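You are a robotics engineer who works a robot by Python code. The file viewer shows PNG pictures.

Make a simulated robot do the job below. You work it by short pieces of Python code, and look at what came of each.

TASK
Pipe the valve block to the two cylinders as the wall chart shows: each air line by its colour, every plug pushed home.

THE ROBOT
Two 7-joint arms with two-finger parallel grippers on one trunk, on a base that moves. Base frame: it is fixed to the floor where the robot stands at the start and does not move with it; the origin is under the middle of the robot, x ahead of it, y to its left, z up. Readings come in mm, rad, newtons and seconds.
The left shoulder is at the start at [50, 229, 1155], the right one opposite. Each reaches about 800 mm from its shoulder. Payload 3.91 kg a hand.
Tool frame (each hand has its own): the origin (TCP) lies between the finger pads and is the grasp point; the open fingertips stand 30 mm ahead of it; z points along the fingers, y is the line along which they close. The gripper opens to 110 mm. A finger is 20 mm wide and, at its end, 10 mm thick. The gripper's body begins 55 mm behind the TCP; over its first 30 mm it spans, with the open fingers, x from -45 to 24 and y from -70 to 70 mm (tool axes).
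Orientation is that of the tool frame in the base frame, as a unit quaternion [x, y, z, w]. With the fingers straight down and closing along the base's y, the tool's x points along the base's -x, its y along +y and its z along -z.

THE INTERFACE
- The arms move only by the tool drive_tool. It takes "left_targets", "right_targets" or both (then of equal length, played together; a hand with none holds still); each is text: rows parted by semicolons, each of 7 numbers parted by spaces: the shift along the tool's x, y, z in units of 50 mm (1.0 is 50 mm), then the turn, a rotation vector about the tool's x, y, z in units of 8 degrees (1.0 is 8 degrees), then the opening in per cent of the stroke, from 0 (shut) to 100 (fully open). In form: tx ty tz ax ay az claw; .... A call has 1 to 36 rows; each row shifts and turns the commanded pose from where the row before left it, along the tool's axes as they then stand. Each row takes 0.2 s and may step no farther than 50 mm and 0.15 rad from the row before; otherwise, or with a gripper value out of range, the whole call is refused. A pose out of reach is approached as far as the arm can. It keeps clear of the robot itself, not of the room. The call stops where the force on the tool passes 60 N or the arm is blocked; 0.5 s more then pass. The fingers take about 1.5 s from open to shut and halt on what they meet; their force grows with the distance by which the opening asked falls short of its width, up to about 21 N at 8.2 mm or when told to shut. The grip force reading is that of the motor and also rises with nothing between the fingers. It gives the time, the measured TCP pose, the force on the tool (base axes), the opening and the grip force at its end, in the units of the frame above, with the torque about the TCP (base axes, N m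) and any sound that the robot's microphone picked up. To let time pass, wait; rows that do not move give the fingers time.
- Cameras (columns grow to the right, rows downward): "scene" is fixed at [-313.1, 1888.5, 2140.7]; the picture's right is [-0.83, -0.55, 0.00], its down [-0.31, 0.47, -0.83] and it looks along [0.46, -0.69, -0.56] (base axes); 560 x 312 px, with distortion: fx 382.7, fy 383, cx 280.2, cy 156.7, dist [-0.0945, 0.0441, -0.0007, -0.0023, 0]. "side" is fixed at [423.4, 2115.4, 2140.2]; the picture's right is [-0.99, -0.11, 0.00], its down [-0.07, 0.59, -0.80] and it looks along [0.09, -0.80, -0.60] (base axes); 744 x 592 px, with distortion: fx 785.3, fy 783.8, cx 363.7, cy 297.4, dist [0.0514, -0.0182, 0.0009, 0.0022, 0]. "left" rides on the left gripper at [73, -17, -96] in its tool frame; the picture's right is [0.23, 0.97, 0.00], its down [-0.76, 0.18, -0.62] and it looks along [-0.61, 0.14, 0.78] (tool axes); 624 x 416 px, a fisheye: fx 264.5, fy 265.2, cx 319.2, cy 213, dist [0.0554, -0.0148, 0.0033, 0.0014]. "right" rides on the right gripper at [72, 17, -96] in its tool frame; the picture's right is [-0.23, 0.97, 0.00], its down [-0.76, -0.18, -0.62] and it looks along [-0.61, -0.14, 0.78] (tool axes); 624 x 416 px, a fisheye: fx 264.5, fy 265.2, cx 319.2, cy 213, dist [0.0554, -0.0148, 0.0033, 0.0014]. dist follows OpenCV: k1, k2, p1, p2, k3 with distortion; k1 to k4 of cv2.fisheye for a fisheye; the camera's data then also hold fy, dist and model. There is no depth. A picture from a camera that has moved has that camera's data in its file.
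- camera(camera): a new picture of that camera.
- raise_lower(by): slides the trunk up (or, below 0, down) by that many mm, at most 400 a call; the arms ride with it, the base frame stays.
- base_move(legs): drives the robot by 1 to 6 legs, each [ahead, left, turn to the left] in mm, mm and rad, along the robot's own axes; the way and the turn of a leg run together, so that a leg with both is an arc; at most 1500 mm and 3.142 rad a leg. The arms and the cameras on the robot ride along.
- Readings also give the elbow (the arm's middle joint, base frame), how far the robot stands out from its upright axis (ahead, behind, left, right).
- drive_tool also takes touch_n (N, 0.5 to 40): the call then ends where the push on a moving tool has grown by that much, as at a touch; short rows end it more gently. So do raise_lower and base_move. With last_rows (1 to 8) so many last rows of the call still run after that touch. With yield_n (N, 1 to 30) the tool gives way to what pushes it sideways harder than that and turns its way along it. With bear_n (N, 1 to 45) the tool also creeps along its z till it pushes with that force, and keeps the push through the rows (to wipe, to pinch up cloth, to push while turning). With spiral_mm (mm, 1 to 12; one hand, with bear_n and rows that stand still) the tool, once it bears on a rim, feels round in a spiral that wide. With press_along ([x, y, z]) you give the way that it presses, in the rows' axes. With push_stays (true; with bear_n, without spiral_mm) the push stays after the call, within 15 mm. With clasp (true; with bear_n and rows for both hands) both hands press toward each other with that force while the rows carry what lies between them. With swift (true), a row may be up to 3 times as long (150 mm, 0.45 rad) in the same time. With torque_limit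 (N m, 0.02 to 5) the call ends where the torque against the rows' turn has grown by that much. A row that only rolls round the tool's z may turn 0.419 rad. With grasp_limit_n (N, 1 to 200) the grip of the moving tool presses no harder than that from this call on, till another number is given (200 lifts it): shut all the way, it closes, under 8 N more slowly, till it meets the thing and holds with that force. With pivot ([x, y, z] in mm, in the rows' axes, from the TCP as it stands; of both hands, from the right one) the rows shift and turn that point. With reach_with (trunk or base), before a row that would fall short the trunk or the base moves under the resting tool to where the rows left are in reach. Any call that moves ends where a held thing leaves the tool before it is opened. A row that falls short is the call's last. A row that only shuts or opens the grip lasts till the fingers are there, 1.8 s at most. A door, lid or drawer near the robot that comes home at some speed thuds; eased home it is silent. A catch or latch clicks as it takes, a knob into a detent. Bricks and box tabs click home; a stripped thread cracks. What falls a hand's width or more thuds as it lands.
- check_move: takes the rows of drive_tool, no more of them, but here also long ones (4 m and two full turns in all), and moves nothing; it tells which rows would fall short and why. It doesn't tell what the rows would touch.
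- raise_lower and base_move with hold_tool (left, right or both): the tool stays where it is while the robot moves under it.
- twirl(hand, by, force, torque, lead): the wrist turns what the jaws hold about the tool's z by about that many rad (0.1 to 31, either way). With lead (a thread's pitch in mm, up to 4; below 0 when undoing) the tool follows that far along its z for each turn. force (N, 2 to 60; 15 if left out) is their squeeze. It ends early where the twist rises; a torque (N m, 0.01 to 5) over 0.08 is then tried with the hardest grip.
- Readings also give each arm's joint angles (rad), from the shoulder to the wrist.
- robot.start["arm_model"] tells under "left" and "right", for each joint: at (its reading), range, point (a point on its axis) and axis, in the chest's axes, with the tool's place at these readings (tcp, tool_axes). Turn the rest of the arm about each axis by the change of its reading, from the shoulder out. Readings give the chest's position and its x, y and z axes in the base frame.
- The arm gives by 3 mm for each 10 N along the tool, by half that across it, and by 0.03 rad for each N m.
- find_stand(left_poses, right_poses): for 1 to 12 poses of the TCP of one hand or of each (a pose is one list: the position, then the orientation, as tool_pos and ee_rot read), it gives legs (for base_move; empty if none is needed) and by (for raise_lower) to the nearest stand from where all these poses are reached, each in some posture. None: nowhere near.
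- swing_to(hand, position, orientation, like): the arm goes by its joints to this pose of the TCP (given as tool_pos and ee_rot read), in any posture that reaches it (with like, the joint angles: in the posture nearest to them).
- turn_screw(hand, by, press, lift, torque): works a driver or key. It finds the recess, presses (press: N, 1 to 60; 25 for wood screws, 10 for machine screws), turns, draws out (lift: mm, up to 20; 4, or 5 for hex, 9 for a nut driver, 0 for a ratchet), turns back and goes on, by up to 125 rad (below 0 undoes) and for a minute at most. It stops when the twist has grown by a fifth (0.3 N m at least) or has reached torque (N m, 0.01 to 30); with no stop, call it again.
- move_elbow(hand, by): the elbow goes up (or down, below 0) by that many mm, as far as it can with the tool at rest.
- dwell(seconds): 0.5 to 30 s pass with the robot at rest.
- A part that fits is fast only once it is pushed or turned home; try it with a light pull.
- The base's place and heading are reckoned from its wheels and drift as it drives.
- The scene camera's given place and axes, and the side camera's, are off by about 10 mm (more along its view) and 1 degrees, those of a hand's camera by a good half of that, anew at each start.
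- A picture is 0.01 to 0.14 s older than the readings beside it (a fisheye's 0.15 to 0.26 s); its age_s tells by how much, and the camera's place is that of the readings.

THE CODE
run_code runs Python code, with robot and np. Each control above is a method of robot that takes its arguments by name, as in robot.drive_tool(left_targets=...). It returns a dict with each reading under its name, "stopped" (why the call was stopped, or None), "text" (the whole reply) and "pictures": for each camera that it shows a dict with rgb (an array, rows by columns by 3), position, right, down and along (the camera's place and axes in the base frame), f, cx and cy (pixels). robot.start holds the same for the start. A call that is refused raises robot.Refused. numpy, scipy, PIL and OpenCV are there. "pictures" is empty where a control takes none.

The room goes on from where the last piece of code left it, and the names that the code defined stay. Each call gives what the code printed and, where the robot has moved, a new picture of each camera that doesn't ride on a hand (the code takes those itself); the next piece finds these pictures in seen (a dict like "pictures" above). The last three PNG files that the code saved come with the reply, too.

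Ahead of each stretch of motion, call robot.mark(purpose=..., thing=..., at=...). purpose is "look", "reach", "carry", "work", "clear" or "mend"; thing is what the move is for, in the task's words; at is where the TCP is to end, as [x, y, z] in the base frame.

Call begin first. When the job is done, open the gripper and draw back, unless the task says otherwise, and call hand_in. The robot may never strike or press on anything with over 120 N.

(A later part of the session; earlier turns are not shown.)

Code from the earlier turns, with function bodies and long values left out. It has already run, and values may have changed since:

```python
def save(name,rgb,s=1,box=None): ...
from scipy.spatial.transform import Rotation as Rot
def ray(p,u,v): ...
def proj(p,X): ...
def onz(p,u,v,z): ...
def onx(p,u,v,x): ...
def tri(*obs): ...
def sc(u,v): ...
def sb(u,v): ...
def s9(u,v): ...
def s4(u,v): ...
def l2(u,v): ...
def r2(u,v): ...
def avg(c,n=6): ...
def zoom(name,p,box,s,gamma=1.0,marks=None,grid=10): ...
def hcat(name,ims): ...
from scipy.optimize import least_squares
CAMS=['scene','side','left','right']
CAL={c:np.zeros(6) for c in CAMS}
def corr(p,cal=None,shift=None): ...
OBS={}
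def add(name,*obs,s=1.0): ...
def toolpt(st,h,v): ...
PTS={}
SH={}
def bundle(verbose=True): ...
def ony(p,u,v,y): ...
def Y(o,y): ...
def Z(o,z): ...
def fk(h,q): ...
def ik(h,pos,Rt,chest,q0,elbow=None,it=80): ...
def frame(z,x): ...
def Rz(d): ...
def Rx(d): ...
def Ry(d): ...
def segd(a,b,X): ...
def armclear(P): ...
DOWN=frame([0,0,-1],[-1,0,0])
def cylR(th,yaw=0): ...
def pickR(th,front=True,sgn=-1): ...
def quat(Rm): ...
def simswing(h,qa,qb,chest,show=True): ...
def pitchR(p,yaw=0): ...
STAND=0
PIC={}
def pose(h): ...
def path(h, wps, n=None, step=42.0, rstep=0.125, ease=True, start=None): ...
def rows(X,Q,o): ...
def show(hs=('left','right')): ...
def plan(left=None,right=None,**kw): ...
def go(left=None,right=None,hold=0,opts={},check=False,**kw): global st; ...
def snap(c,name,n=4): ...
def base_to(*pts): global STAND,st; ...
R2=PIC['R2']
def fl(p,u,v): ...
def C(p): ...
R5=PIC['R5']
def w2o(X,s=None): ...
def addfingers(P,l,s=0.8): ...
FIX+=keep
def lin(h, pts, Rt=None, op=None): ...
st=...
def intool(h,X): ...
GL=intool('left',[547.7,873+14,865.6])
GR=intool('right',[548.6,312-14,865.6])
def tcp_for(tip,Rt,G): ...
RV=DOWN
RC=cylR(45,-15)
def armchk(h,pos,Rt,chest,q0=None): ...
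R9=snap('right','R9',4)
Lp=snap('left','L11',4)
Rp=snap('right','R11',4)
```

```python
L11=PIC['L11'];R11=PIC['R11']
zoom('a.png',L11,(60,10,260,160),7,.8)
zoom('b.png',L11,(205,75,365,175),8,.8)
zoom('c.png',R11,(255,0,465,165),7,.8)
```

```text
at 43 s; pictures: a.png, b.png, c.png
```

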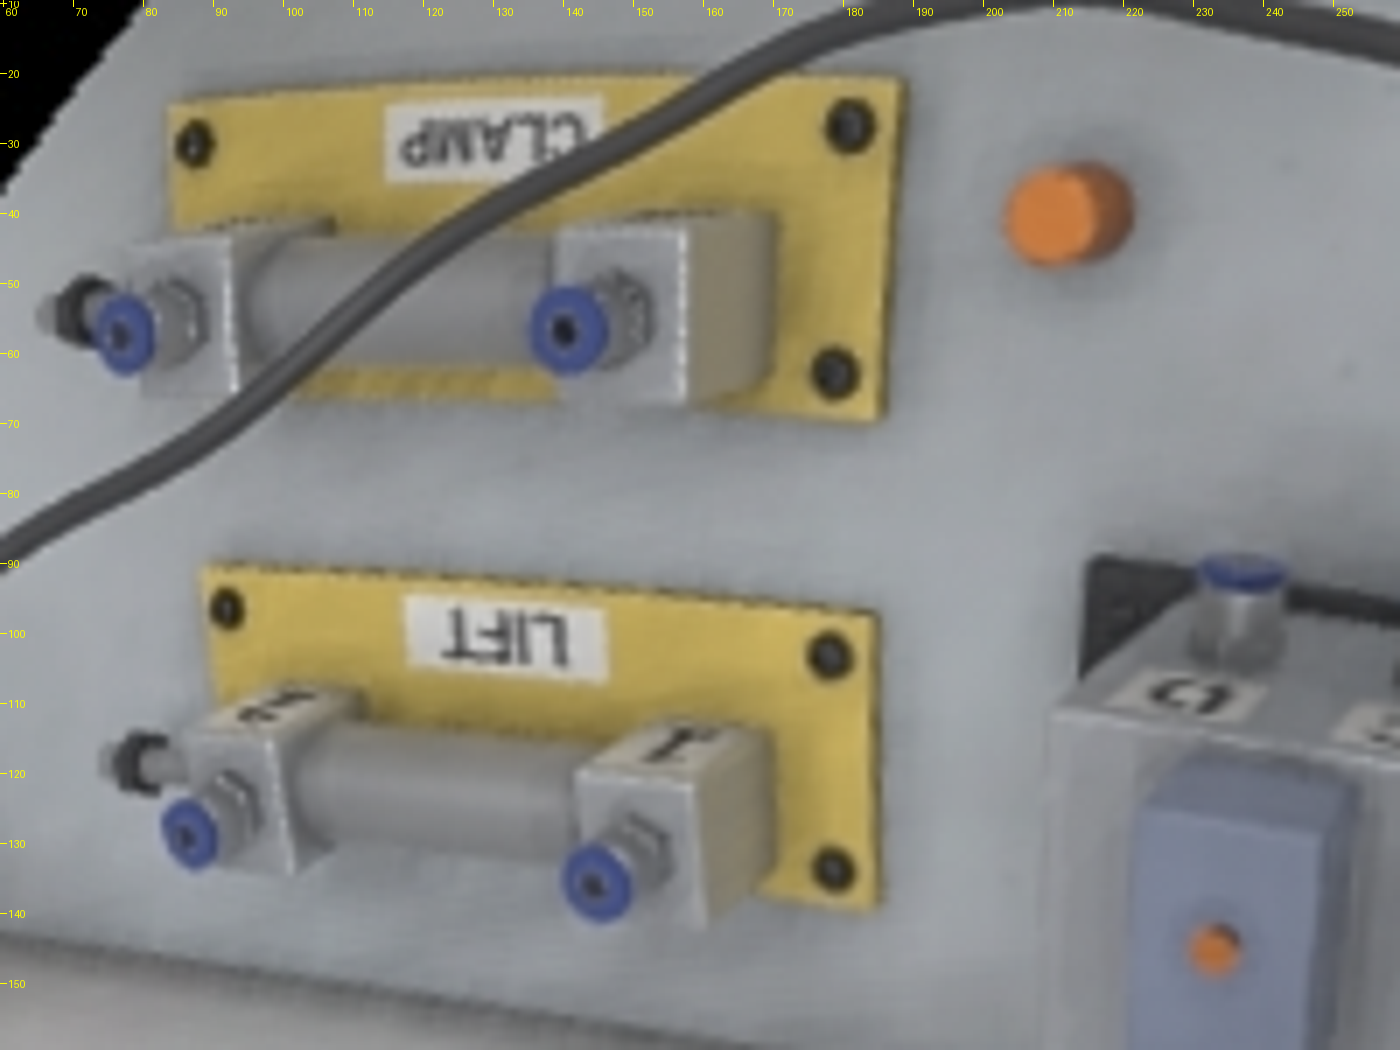

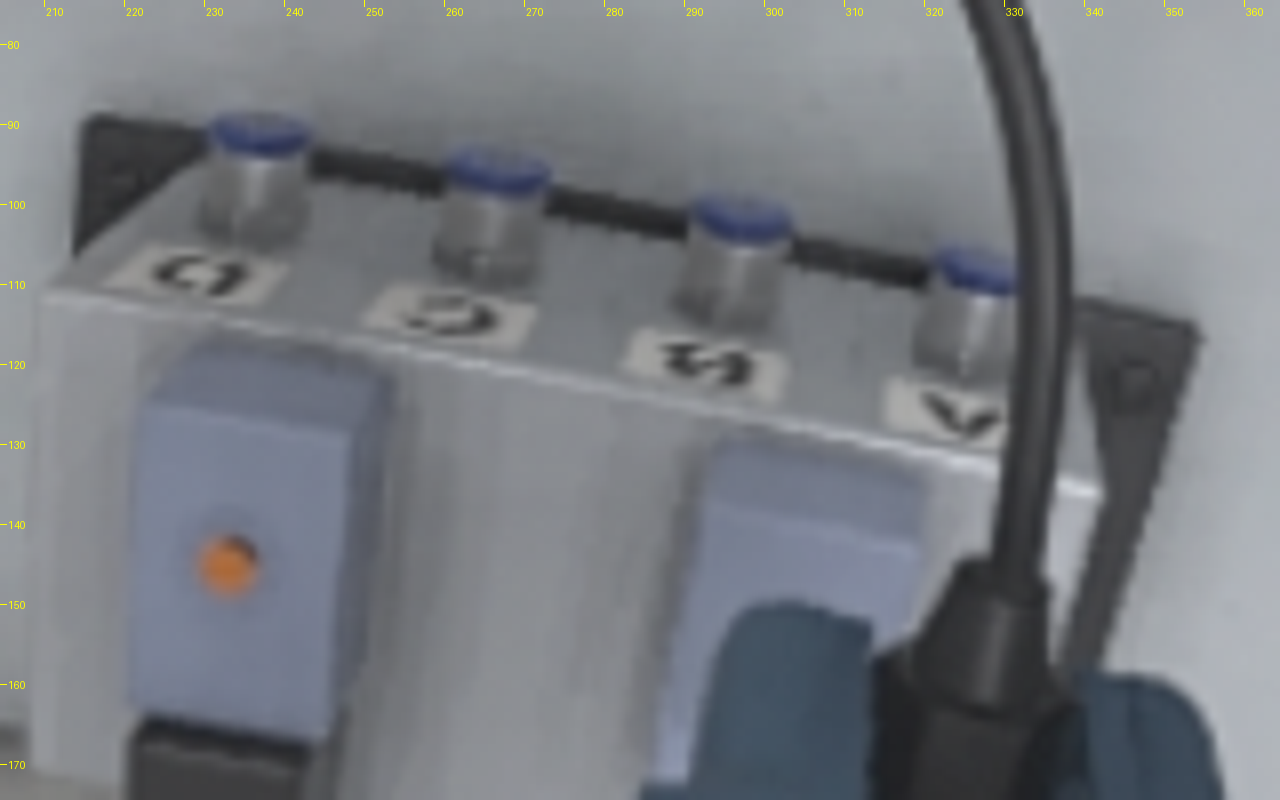

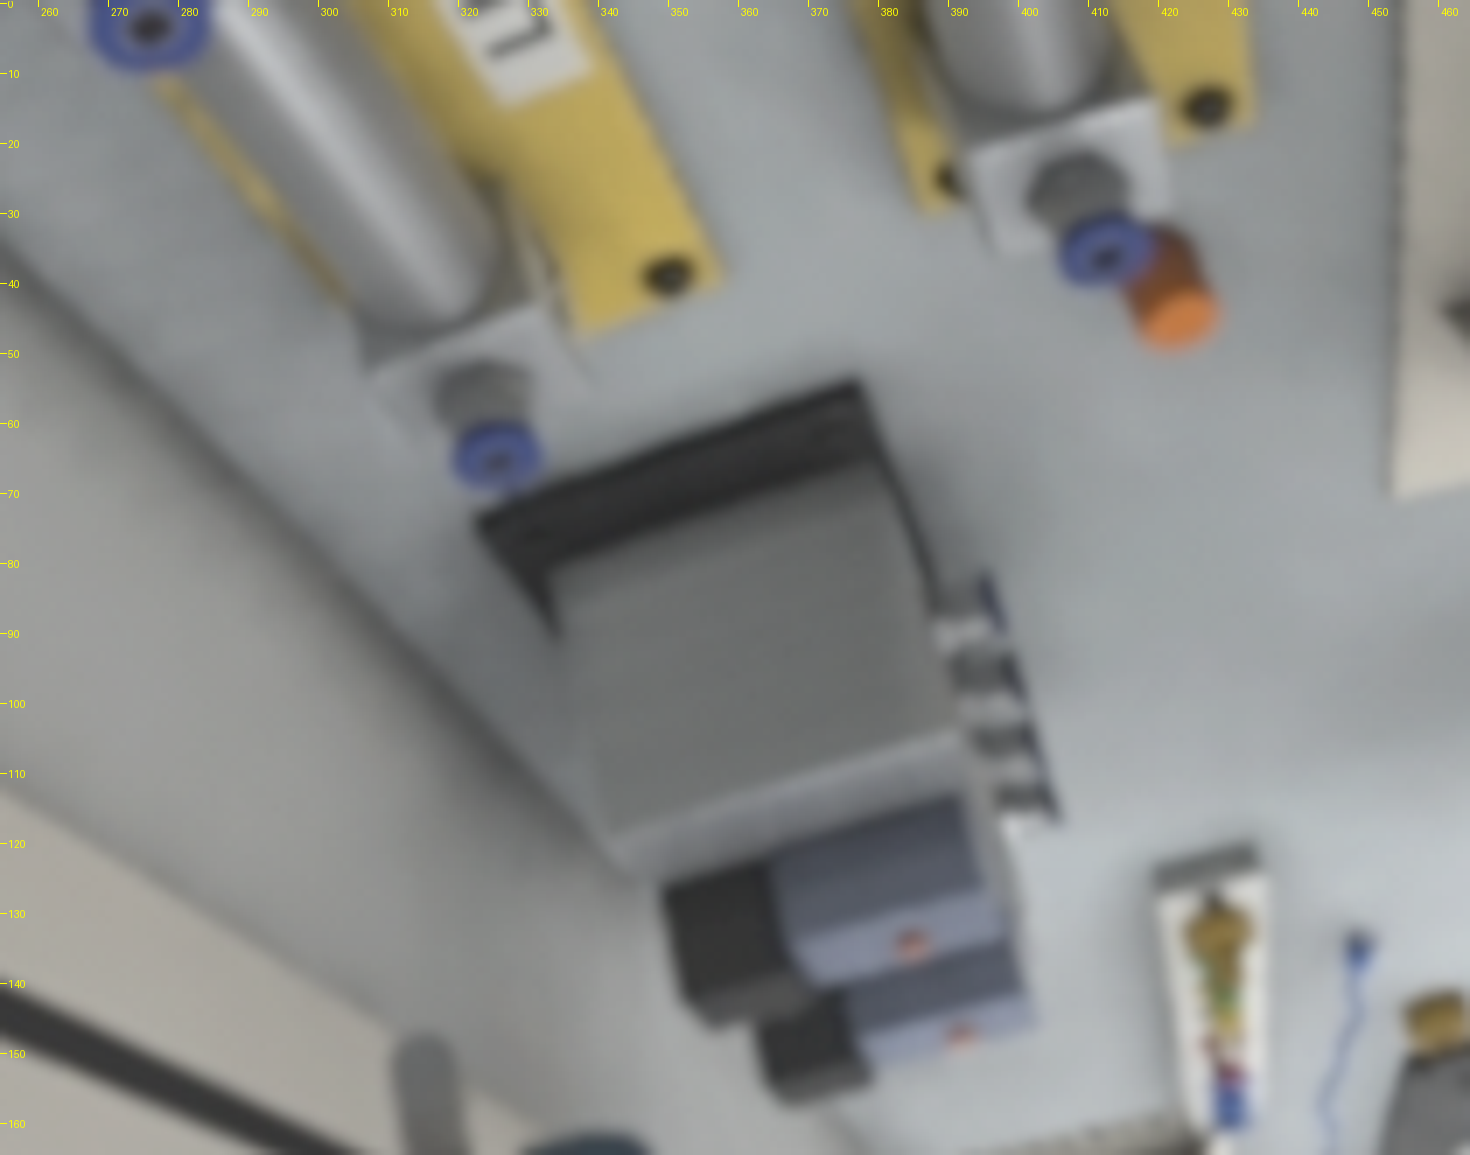

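```python
for n,u,v in [('bC_ff',87.2,29.8),('bC_nf',180.7,27.3),('bC_nb',178.6,62.6),('bL_far',91.9,96.3),('bL_nf',177.9,103),('bL_nb',178.3,133.7),('oC',233,145),('cD',236.7,91),('cC',266.5,95.7),('cB',297,101.6),('mTN',342,136),('mTF',209.5,111),('baseN',354,115.7),('orange',212,40)]: add(n,(L11,u,v),s=.7)
for n,u,v in [('h1',144.2,135.9),('h2',86,128.8),('h3',139.9,56.7),('h4',76.5,57.5)]: add(n,(L11,u,v),s=.4)
for n,u,v in [('h1',325.5,65.3),('h2',275.8,3.1),('h3',412.4,36.1)]: add(n,(R11,u,v),s=.4)
for n,u,v in [('h1',256.3,74.2),('h2',188,87.2),('h3',241.4,9),('h4',161.2,28.6)]: add(n,(R2,u,v),s=.6)
for n,u,v in [('bL_nf',349.8,38.6),('bC_nf',426.7,14.5),('oC',384.5,134.3),('oA',391.7,147),('cardBN',453.3,70.5),('mTF',391.5,104.5),('cD',395.5,85.5)]: add(n,(R11,u,v))
add('orangeT',(L11,209.3,40.4),(R11,422.5,45),(R5,154.7,48.5),s=.6)
add('ch4',(R11,177,68),(L11,48,185.5),s=1.5)
def vproj(Pos,Rm,intr,X):
    c=np.einsum('nij,ni->nj',Rm,X-Pos); f,fy,cx,cy,fish=intr[:,:5].T; k=intr[:,5:]
    r=np.hypot(c[:,0],c[:,1]); th=np.arctan2(r,c[:,2])
    s=th*(1+k[:,0]*th**2+k[:,1]*th**4+k[:,2]*th**6+k[:,3]*th**8)/np.maximum(r,1e-9)
    z=np.where(fish>0,1,c[:,2]);x=c[:,0]/z;y=c[:,1]/z;r2=x*x+y*y;g=1+k[:,0]*r2+k[:,1]*r2*r2
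    xd=x*g+2*k[:,2]*x*y+k[:,3]*(r2+2*x*x);yd=y*g+k[:,2]*(r2+2*y*y)+2*k[:,3]*x*y
    return np.stack([cx+f*np.where(fish>0,c[:,0]*s,xd),cy+fy*np.where(fish>0,c[:,1]*s,yd)],1)
def bundle(verbose=True,rep=2.5):
    names=[n for n in OBS if len(OBS[n])>1]
    stands=sorted({o[0].get('stand',0) for n in names for o in OBS[n]}-{0})
    O=[(p,u,v,s,i) for i,n in enumerate(names) for p,u,v,s in OBS[n]]+[(p,u,v,s,len(names)+j) for j,(p,X,u,v,s) in enumerate(FIX)]
    nF=len(FIX);XF=np.array([f[1] for f in FIX])
    def orth(p):
        U,_,Vt=np.linalg.svd(np.stack([p['right'],p['down'],p['along']],1));return U@Vt
    Pos=np.array([o[0]['position'] for o in O]);RM=np.array([orth(o[0]) for o in O])
    intr=np.array([[o[0]['f'],o[0]['fy'],o[0]['cx'],o[0]['cy'],o[0]['model']=='fisheye',*o[0]['dist'][:4]] for o in O],float)
    ci=np.array([CAMS.index(o[0]['cam']) for o in O]); si=np.array([([0]+stands).index(o[0].get('stand',0)) if k<len(O)-nF else 0 for k,o in enumerate(O)])
    c0=np.array([[*o[0].get('base',(0,0))[:2],0.] for o in O]);uv=np.array([o[1:3] for o in O],float);sg=np.array([o[3] for o in O])[:,None];pi=np.array([o[4] for o in O])
    x0=np.concatenate([CAL[c] for c in CAMS]+[SH.get(s,np.zeros(3)) for s in stands]+[PTS[n] if n in PTS else tri(*[(C(o[0]),o[1],o[2]) for o in OBS[n]])[0] for n in names])
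    ns=24+3*len(stands); pw=np.r_[[8,8,14,.8,.8,.8]*2,[4,4,6,.5,.5,.5]*2,[25,25,1.5]*len(stands)]
    def err(x):
        cal=x[:24].reshape(4,6); sh=np.vstack([np.zeros(3),x[24:ns].reshape(-1,3)]); X=np.vstack([x[ns:].reshape(-1,3),XF])[pi]
        P=Pos+np.einsum('nij,nj->ni',RM,cal[ci,:3]); Rn=RM@Rot.from_rotvec(np.radians(cal[:,3:])).as_matrix()[ci]
        Z=Rot.from_rotvec(np.radians(sh[:,2:3])*[0,0,1]).as_matrix()[si]
        P=np.einsum('nij,nj->ni',Z,P-c0)+c0+sh[si]*[1,1,0]
        return vproj(P,Z@Rn,intr,X)-uv
    s=least_squares(lambda x:np.r_[x[:ns]/pw,(err(x)/sg).ravel()],x0,loss='soft_l1',f_scale=2,x_scale='jac',max_nfev=40)
    for i,c in enumerate(CAMS): CAL[c]=s.x[6*i:6*i+6]
    for i,c in enumerate(stands): SH[c]=s.x[24+3*i:27+3*i]
    for i,n in enumerate(names): PTS[n]=s.x[ns+3*i:ns+3*i+3]
    for o,e in zip(O,err(s.x)):
        if np.hypot(*e)>rep*o[3]: print('  res',(names+['fix']*nF)[o[4]],o[0]['cam'],o[0].get('id'),e)
    print('rms',np.sqrt(np.mean(s.fun**2)).round(2),'L',CAL['left'],'R',CAL['right'],'stand',SH.get(STAND))
    if verbose:
        for n in ('hA','hB','hC','hD','cA','cB','cC','cD','h1','h2','h3','h4','cardTN'): print(n,PTS[n],w2o(PTS[n]))
bundle()
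```

```text
res fix right None [ 2.35 -0.66]
  res fix right None [3.41 0.33]
rms 0.61 L [ -1.57   4.5  -11.78  -0.63  -0.35  -0.02] R [ 0.12 -1.09 -5.11  0.07  0.19 -0.36] stand [12.87 -3.68  0.5 ]
hA [834.24 295.64 902.85] [823.84 295.02 902.85]
hB [835.27 255.02 902.44] [824.51 254.39 902.44]
hC [834.12 215.42 902.95] [823.02 214.8  902.95]
hD [837.07 173.15 901.29] [825.6  172.51 901.29]
cA [836.93 295.48 902.32] [826.53 294.84 902.32]
cB [836.75 255.01 902.33] [825.99 254.37 902.33]
cC [836.49 214.99 902.65] [825.39 214.36 902.65]
cD [836.64 175.21 902.9 ] [825.19 174.57 902.9 ]
h1 [913.1   41.13 921.08] [900.47  39.83 921.08]
h2 [913.04 -78.26 920.94] [899.36 -79.55 920.94]
h3 [798.54  41.48 920.87] [785.92  41.18 920.87]
h4 [799.15 -77.72 920.63] [785.48 -78.01 920.63]
cardTN [ 672.38  246.3  1122.68] [ 661.56  247.1  1122.68]
at 43 s; pictures: none, as the robot has not moved
```

```python
RV=Rz(-0.5)@DOWN
tipD=np.array([811,174.7,902.7])
wl=[(tcp_for([821,200,985],RV,GL),RV),(tcp_for([814,176,925],RV,GL),RV),(tcp_for(tipD,RV,GL),RV)]
wr=[(tcp_for([885,-60,1030],RC,GR),RC)]
go(left=wl,right=wr,check=True)
robot.mark(purpose='carry',thing='black air line, plug for valve port D',at=[float(v) for v in wl[-1][0]])
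go(left=wl,right=wr,step=30,hold=2)
L12=snap('left','L12',6);R12=snap('right','R12',6)
tip=toolpt(st,'left',GL);print(tip)
zoom('a.png',L12,(0,0,624,300),2,.8,grid=50)
zoom('b.png',L12,(270,130,400,260),9,.6,np.vstack([proj(C(L12),[PTS['cD'],PTS['cC']]),proj(corr(L12),tip)]))
zoom('c.png',R12,(300,20,520,200),6,.7,np.vstack([proj(C(R12),[PTS['cD'],PTS['h1']]),proj(corr(R12),tip)]))
```

```text
every row is in reach
t 45.6 stopped None base [333.0, 14.9, -0.008] chest [331.7, 16.4, 1277.5]
left [781.0, 174.5, 928.5] z [ 0. -0. -1.] F [-0.6, -0.6, 0.1] w 14.0 g 21.1 q [1.487, 0.628, -1.972, 1.698, -1.709, 1.131, -2.026] el [642.3, 411.2, 1249.8]
right [880.8, -82.0, 1070.6] z [ 0.18  0.68 -0.71] F [-0.5, -0.1, -0.1] w 13.8 g 21.1 q [1.381, 0.731, -1.515, 1.513, 1.934, -0.846, -0.742] el [619.3, -404.1, 1233.4]
left joints allow a turn about the tool's z of: [0.873, -5.061] | right joints allow a turn about the tool's z of: [4.189, -2.269] | stops so far: 1
[810.41 174.4  904.32]
at 46 s; pictures: scene, side, a.png, b.png, c.png
```

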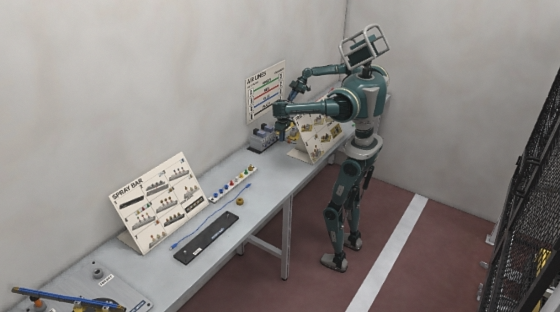

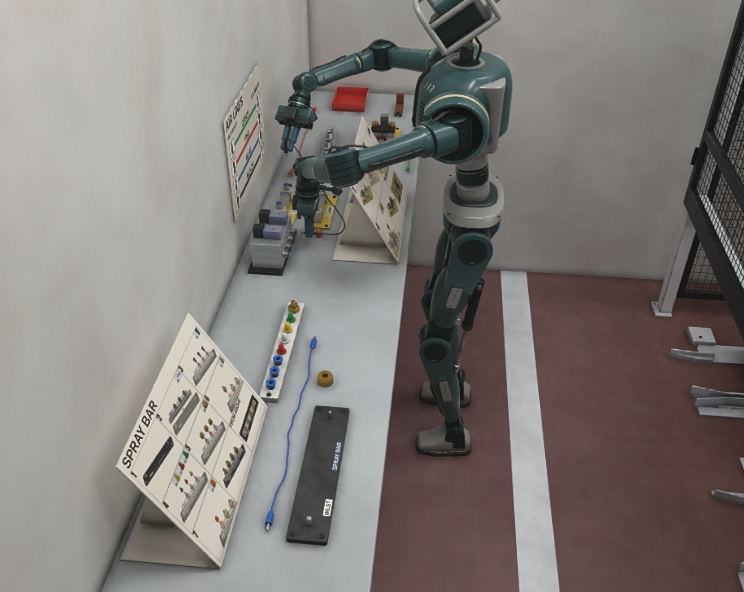

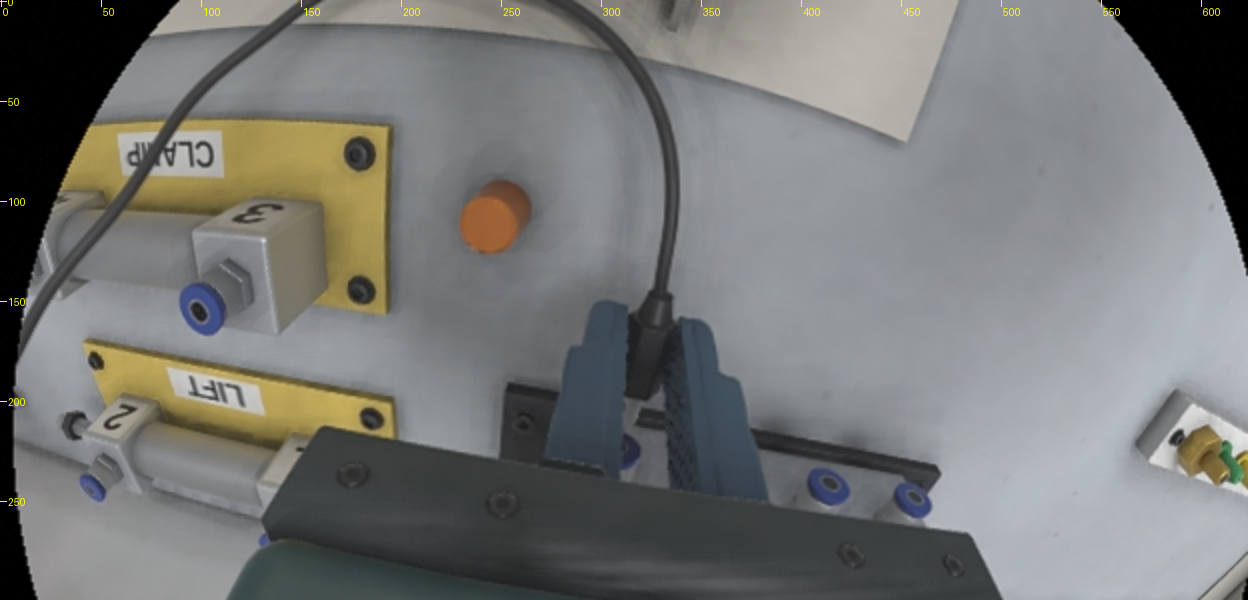

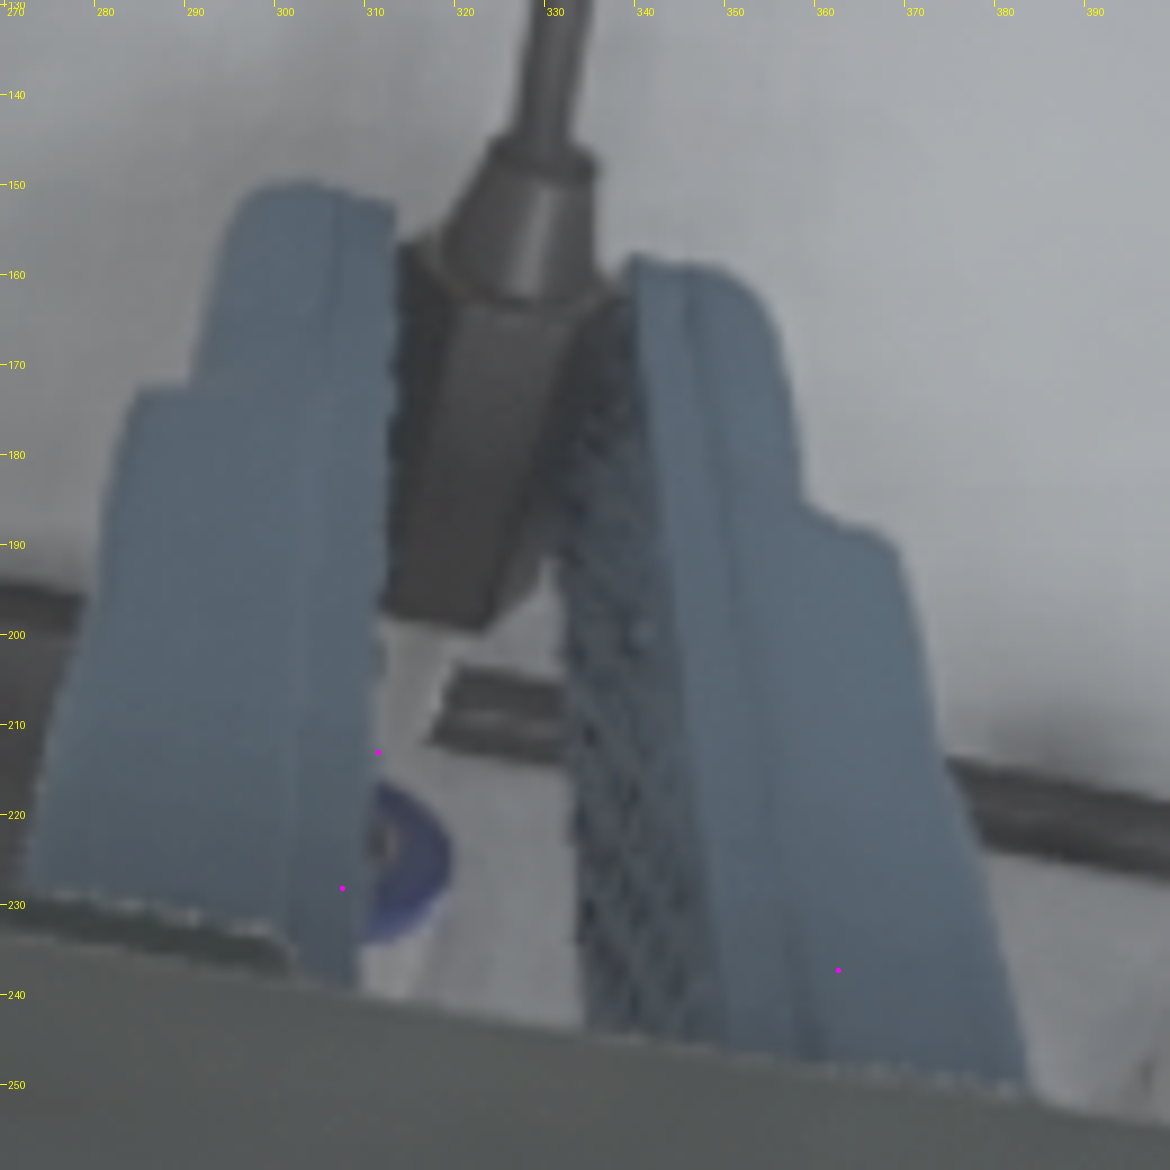

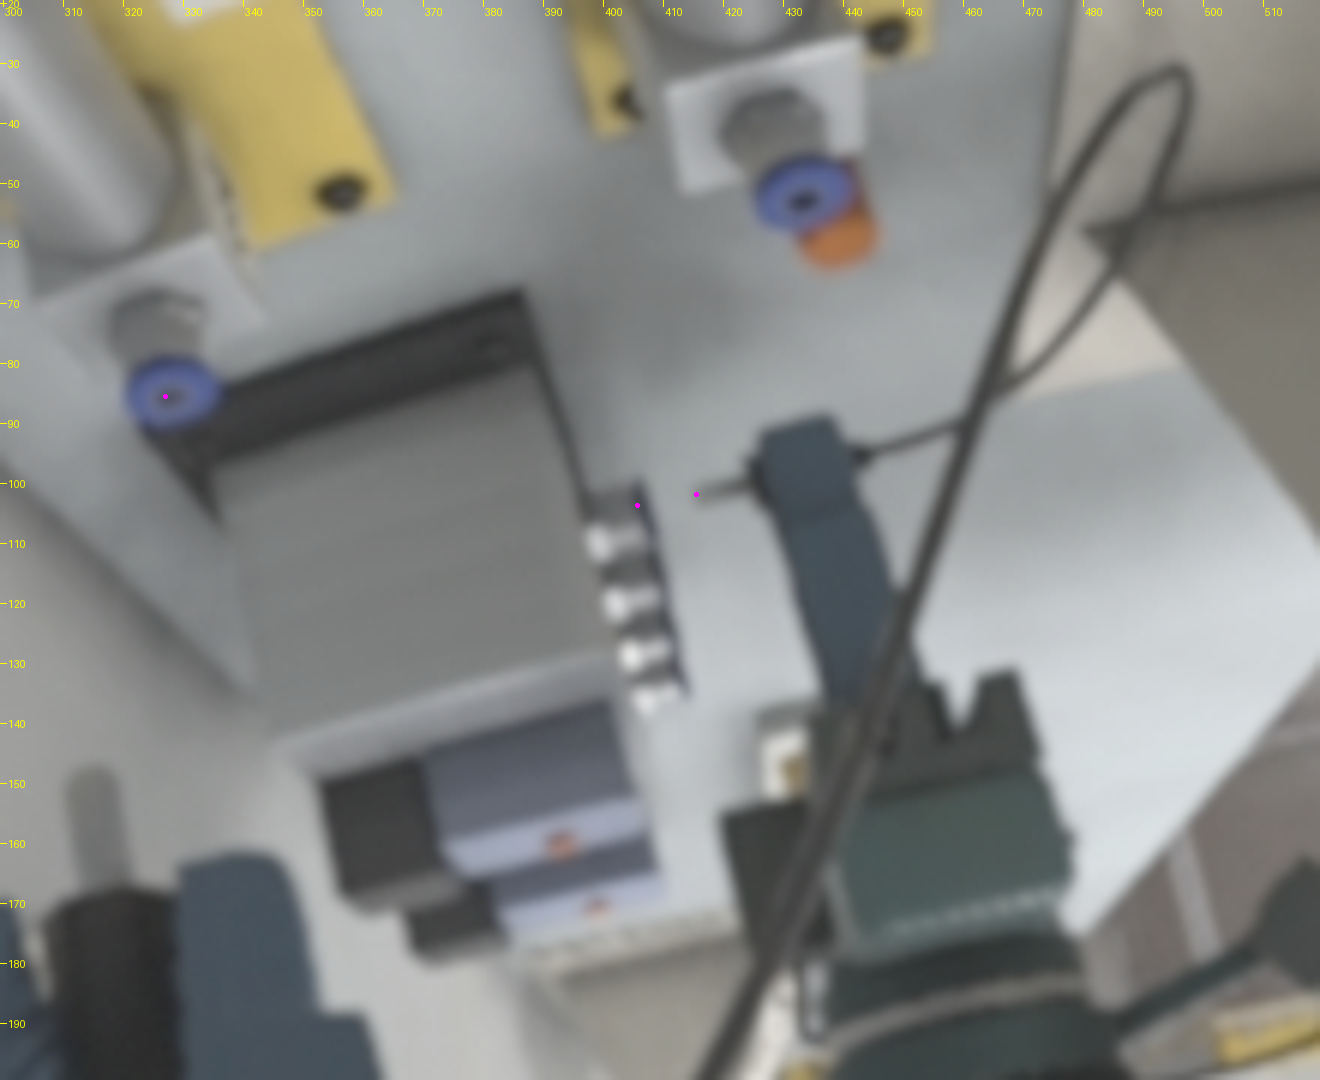

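```python
zoom('a.png',L12,(395,220,475,270),14,.7)
zoom('b.png',L12,(30,60,280,260),6,.7)
```

```text
at 46 s; pictures: a.png, b.png
```

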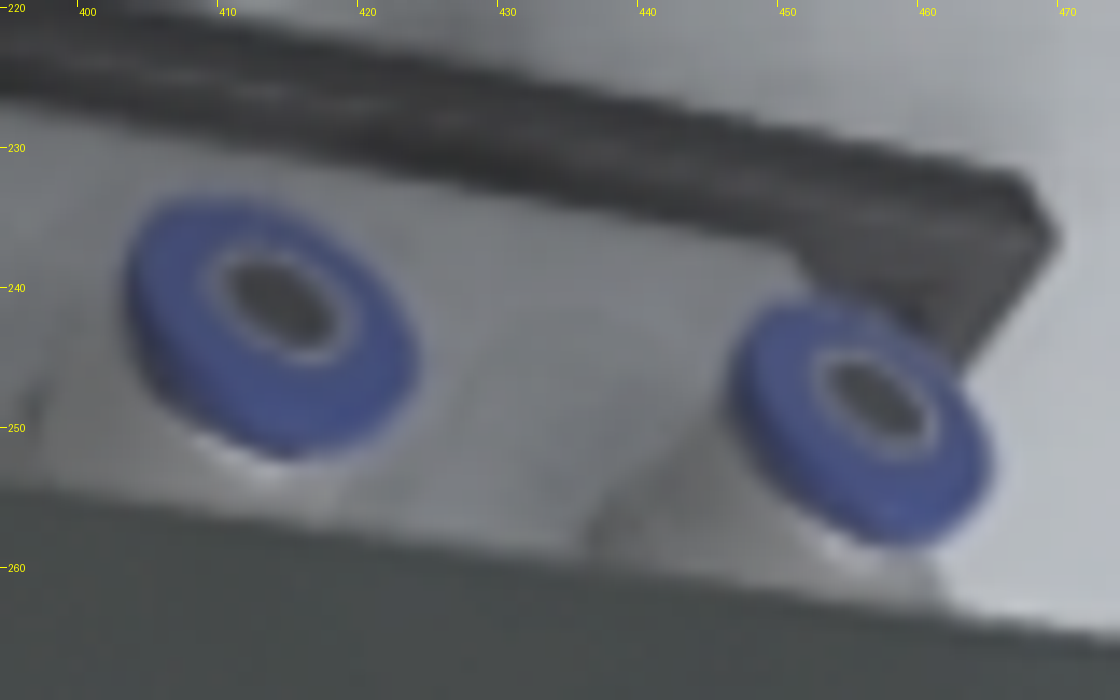

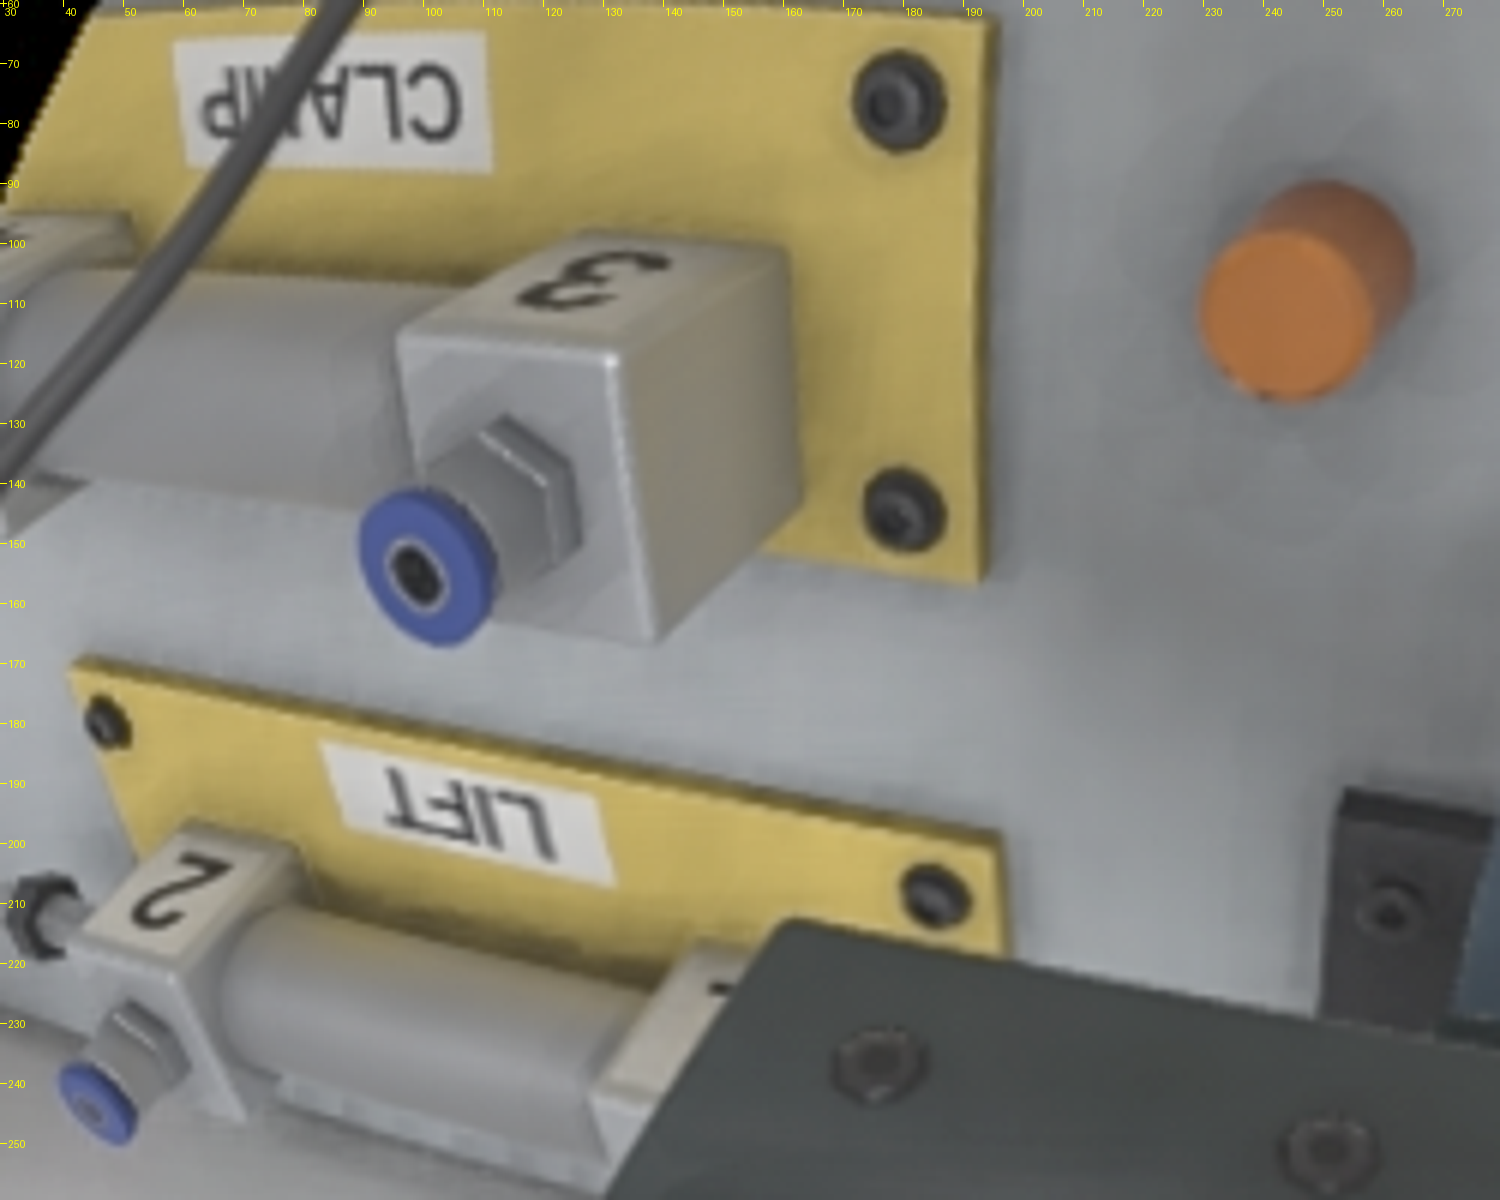

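```python
for n,u,v in [('hB',414.5,241.1),('hA',457,248.1),('h3',98.7,155.2),('h2',44.3,244.5),('orangeT',243.7,112),('bC_nf',179,76.3),('bC_nb',180,144.2),('bL_nf',185.2,208.6),('bL_far',47.3,179.6)]: add(n,(L12,u,v),s=.4)
add('hD',(L12,308.2,222.8),s=.7);add('baseN',(L12,469,236),s=1);add('cardBN',(L12,452.5,70.5))
for n,u,v in [('h1',327.7,85.5),('h3',433.2,52.7),('bL_nf',356,51.3),('oC',392.7,160.3),('oA',398.7,170.7)]: add(n,(R12,u,v),s=.5)
for n,u,v in [('hD',236.8,90.2),('hC',266.7,94.8),('hB',297.2,100.7)]: add(n,(L11,u,v),s=.7)
addfingers(L12,[(10,-1,313.3,152),(10,1,339.3,157.6)]);addfingers(R9,[(10,-1,301.3,169.7),(10,1,328.6,163.8)])
bundle()
Lq=corr(L12)
p,Rm=pose('left')
def toolray(P,u,v):
    o,d=ray(corr(P),u,v); h=P['cam']; Rm=Rot.from_quat(P['st'][h+'_ee_rot']).as_matrix(); return Rm.T@(o-P['st'][h+'_tool_pos']),Rm.T@d
def tool_at(P,u,v,ax,val):
    o,d=toolray(P,u,v); return o+d*(val-o[ax])/d[ax]
print('top front',tool_at(L12,317.3,199,2,18.2),'rear',tool_at(L12,326.3,163.3,2,18.2),'stem edge',tool_at(L12,317,212,2,24.2),tool_at(L12,319.3,203,2,24.2))
print('hole in tool',tool_at(L12,308.2,222.8,2,25.8),intool('left',w2o(PTS['hD'])),GL)
```

```text
res Lr left L5 [1.23 0.31]
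  res h3 left L11 [-0.35 -0.99]
  res fix right None [ 3.35 -0.44]
  res fix right None [4.13 0.53]
  res fix right None [1.38 1.83]
rms 0.73 L [ -1.96   6.57 -12.04   0.01  -0.2   -0.18] R [-1.05 -0.53 -6.16  0.34  0.51 -0.47] stand [12.7  -1.2   0.58]
hA [830.97 298.79 902.04] [821.15 295.02 902.04]
hB [831.5  258.33 902.07] [821.27 254.56 902.07]
hC [832.68 217.48 901.67] [822.03 213.7  901.67]
hD [832.17 177.76 902.18] [821.12 173.99 902.18]
cA [834.23 298.29 901.08] [824.41 294.49 901.08]
cB [834.37 257.63 901.14] [824.14 253.83 901.14]
cC [834.29 217.42 901.57] [823.64 213.62 901.57]
cD [834.71 177.33 901.8 ] [823.65 173.53 901.8 ]
h1 [911.93  43.44 920.06] [899.5   38.85 920.06]
h2 [912.35 -76.87 920.57] [898.7  -81.45 920.57]
h3 [796.58  42.08 920.14] [784.15  38.68 920.14]
h4 [798.37 -76.33 920.93] [784.73 -79.75 920.93]
cardTN [ 670.05  249.05 1122.81] [ 659.74  246.92 1122.81]
top front [-13.66   0.46  18.2 ] rear [10.48 -0.08 18.2 ] stem edge [-27.85   3.41  24.2 ] [-20.55   3.23  24.2 ]
hole in tool [-39.44  -0.04  25.8 ] [-40.07  -0.27  26.4 ] [-29.37   0.08  24.24]
at 46 s; pictures: none, as the robot has not moved
```

```python
GL=np.array([-27.9,0.3,24.2])
hole=w2o(PTS['hD']); ax=RV@[-1,0,0]
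robot.mark(purpose='work',thing='black air line, plug into valve port D',at=[float(v) for v in tcp_for(hole+14*ax,RV,GL)])
def rel(h,hole,ax,G):
    d=toolpt(st,h,G)-hole; return 'depth %.1f'%(d@ax),'off',(d-ax*(d@ax)).round(2)
st=robot.drive_tool(left_targets=lin('left',[tcp_for(hole+d*ax,RV,GL) for d in (-9,-6,-3.5,-3,-3)],RV));show(['left']);print(rel('left',hole,ax,GL))
```

```text
t 47.1 stopped None base [333.0, 14.8, -0.008] chest [331.8, 16.3, 1277.5]
left [789.8, 174.8, 924.9] z [-0.  0. -1.] F [-0.6, -0.1, 0.0] w 14.0 g 21.0 q [1.477, 0.606, -1.967, 1.648, -1.695, 1.133, -2.061] el [646.7, 404.6, 1244.9]
left joints allow a turn about the tool's z of: [0.873, -5.061] | stops so far: 1
('depth -3.5', 'off', array([ 0.01,  0.84, -1.54]))
at 47 s; pictures: scene, side
```

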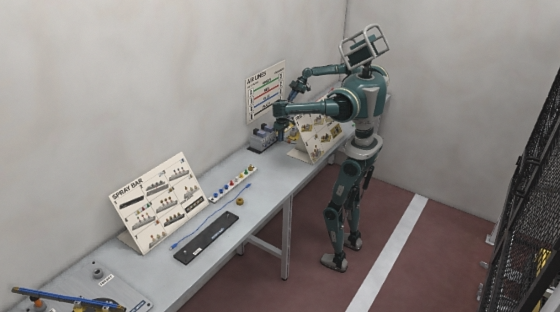

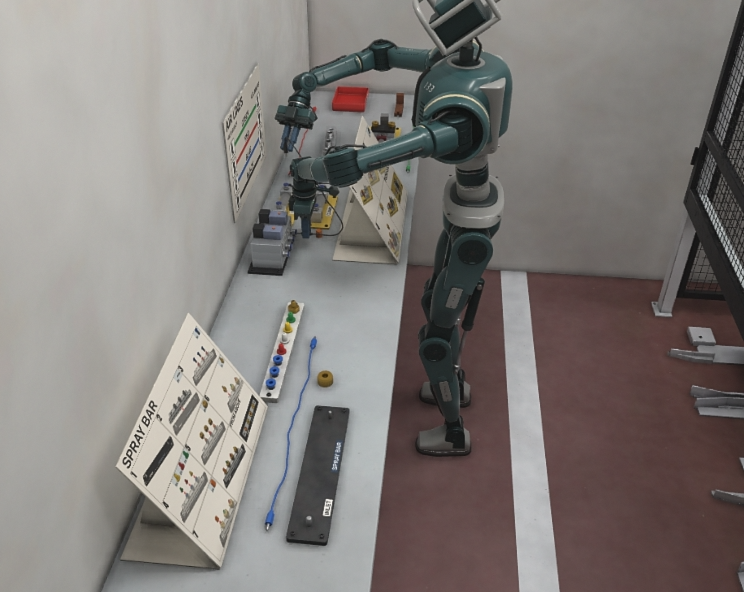

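```python
dd=[-3,-2,-1,0,1,2,3.5,5,6.5,8,9.5,11,12.5,14,15]
st=robot.drive_tool(left_targets=lin('left',[tcp_for(hole+d*ax+[0,0.2,0],RV,GL) for d in dd],RV),touch_n=4);show(['left']);print(rel('left',hole,ax,GL))
Lx=snap('left','L13',4);Rx_=snap('right','R13',4)
hcat('a.png',[zoom(None,Lx,(285,140,355,240),9,.6),zoom(None,Rx_,(380,70,470,140),9,.7)])
```

```text
t 48.6 stopped stopped in row 5 (left hand): the force on the tool changed by as much as was asked; the commanded pose now lies on the row's line, as far along as the tool got base [333.0, 14.8, -0.008] chest [331.7, 16.5, 1277.5]
left [793.9, 174.7, 926.3] z [ 0.  0. -1.] F [-0.1, 0.5, 0.5] w 14.0 g 20.7 q [1.48, 0.604, -1.962, 1.641, -1.688, 1.138, -2.066] el [650.7, 405.1, 1248.3]
left joints allow a turn about the tool's z of: [0.873, -5.061] | stops so far: 1 | stopped in row 5 (left hand): the force on the tool changed by as much as was asked; the commanded pose now lies on the row's line, as far along as the tool got
('depth 0.7', 'off', array([ 0.01,  0.73, -0.08]))
at 49 s; pictures: scene, side, a.png
```

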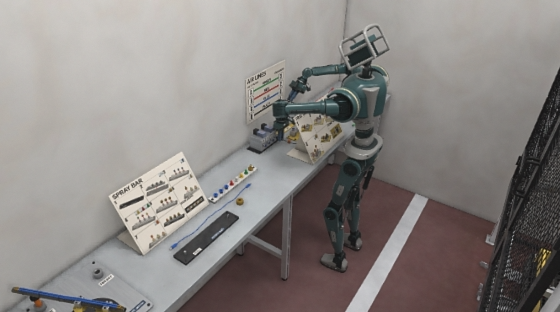

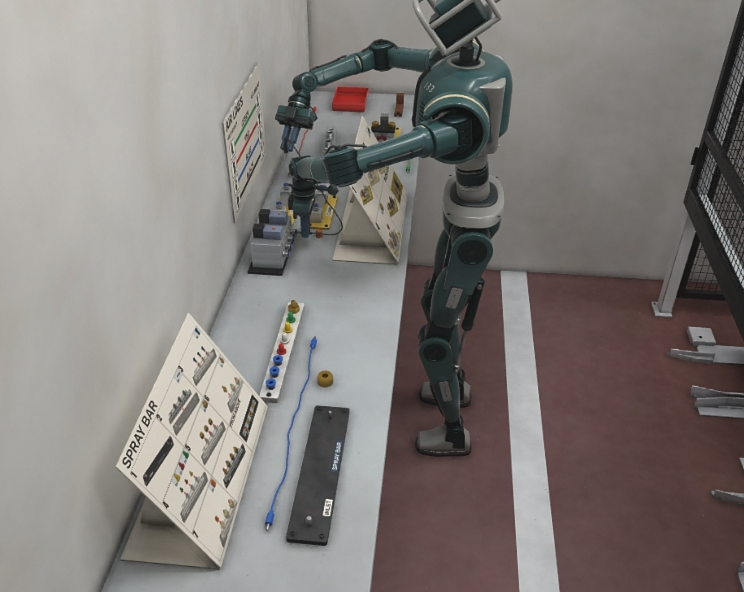

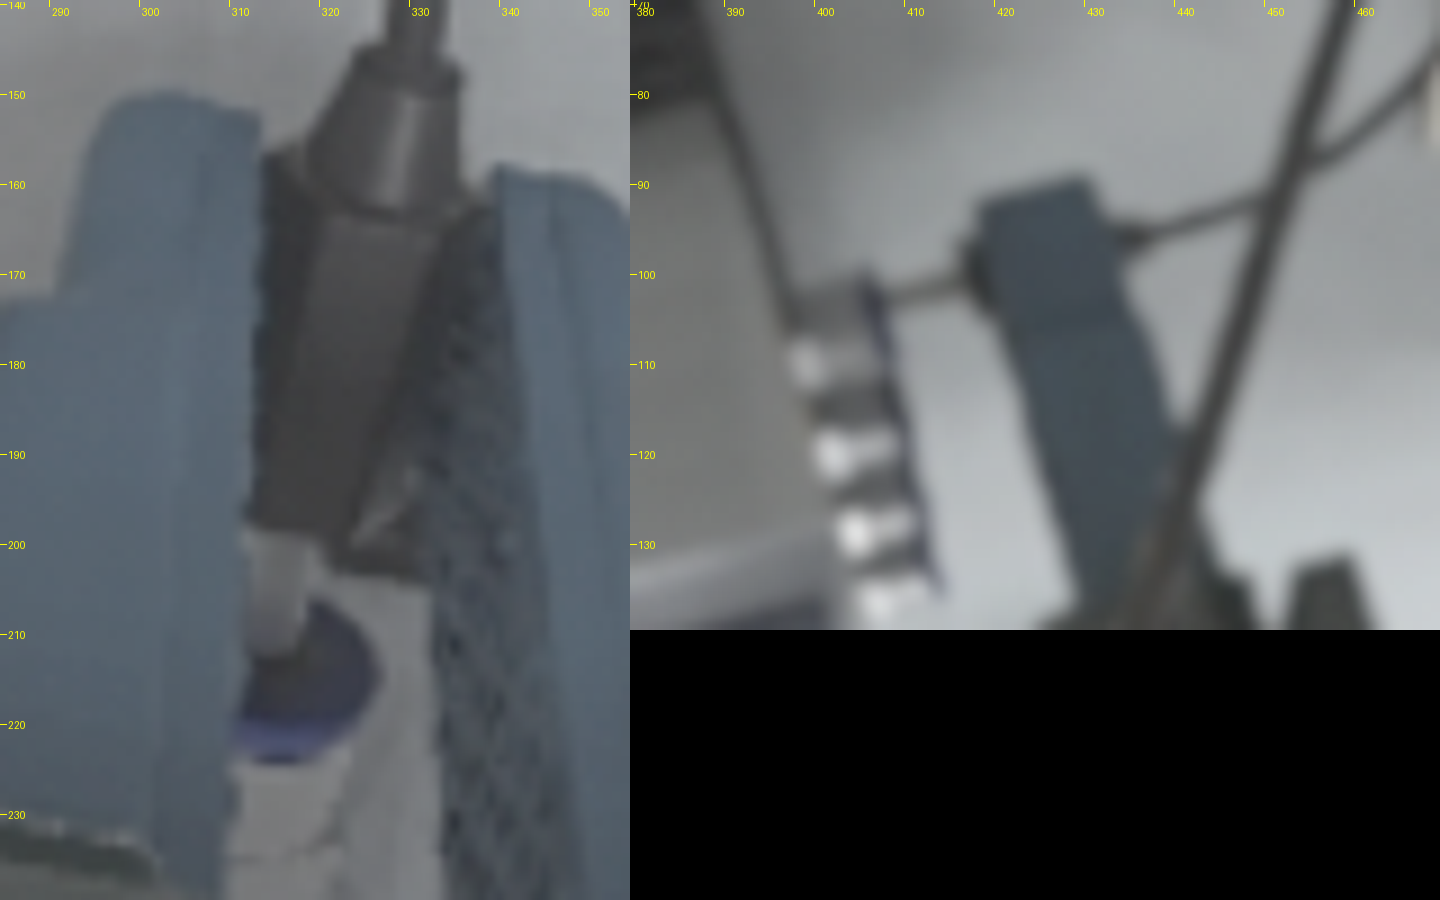

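```python
def stretch(p,box,lo=1,hi=99):
    a=p['rgb'].astype(float); c=a[box[1]:box[3],box[0]:box[2]]; l,h=np.percentile(c,[lo,hi]); return np.clip((a-l)/(h-l)*255,0,255).astype(np.uint8)
def circ(c,ax,r,n=24):
    a=np.cross(ax,[0.3,0.5,0.8]);a/=np.linalg.norm(a);b=np.cross(ax,a);t=np.linspace(0,2*np.pi,n,endpoint=False)
    return c+r*(np.outer(np.cos(t),a)+np.outer(np.sin(t),b))
Lx=snap('left','L13',16);Rx_=snap('right','R13',16)
b1=(300,190,335,230);b2=(395,88,430,118)
tip=toolpt(st,'left',GL)
hcat('a.png',[zoom(None,stretch(Lx,b1),b1,20,1,grid=5),zoom(None,stretch(Lx,b1),b1,20,1,np.vstack([proj(corr(Lx),circ(hole,ax,8)),proj(corr(Lx),circ(tip,ax,3))]),grid=5)])
hcat('b.png',[zoom(None,stretch(Rx_,b2),b2,20,1,grid=5),zoom(None,stretch(Rx_,b2),b2,20,1,np.vstack([proj(corr(Rx_),circ(hole,ax,8)),proj(corr(Rx_),[tip-ax*k for k in range(0,14,2)])]),grid=5)])
```

```text
at 49 s; pictures: a.png, b.png
```

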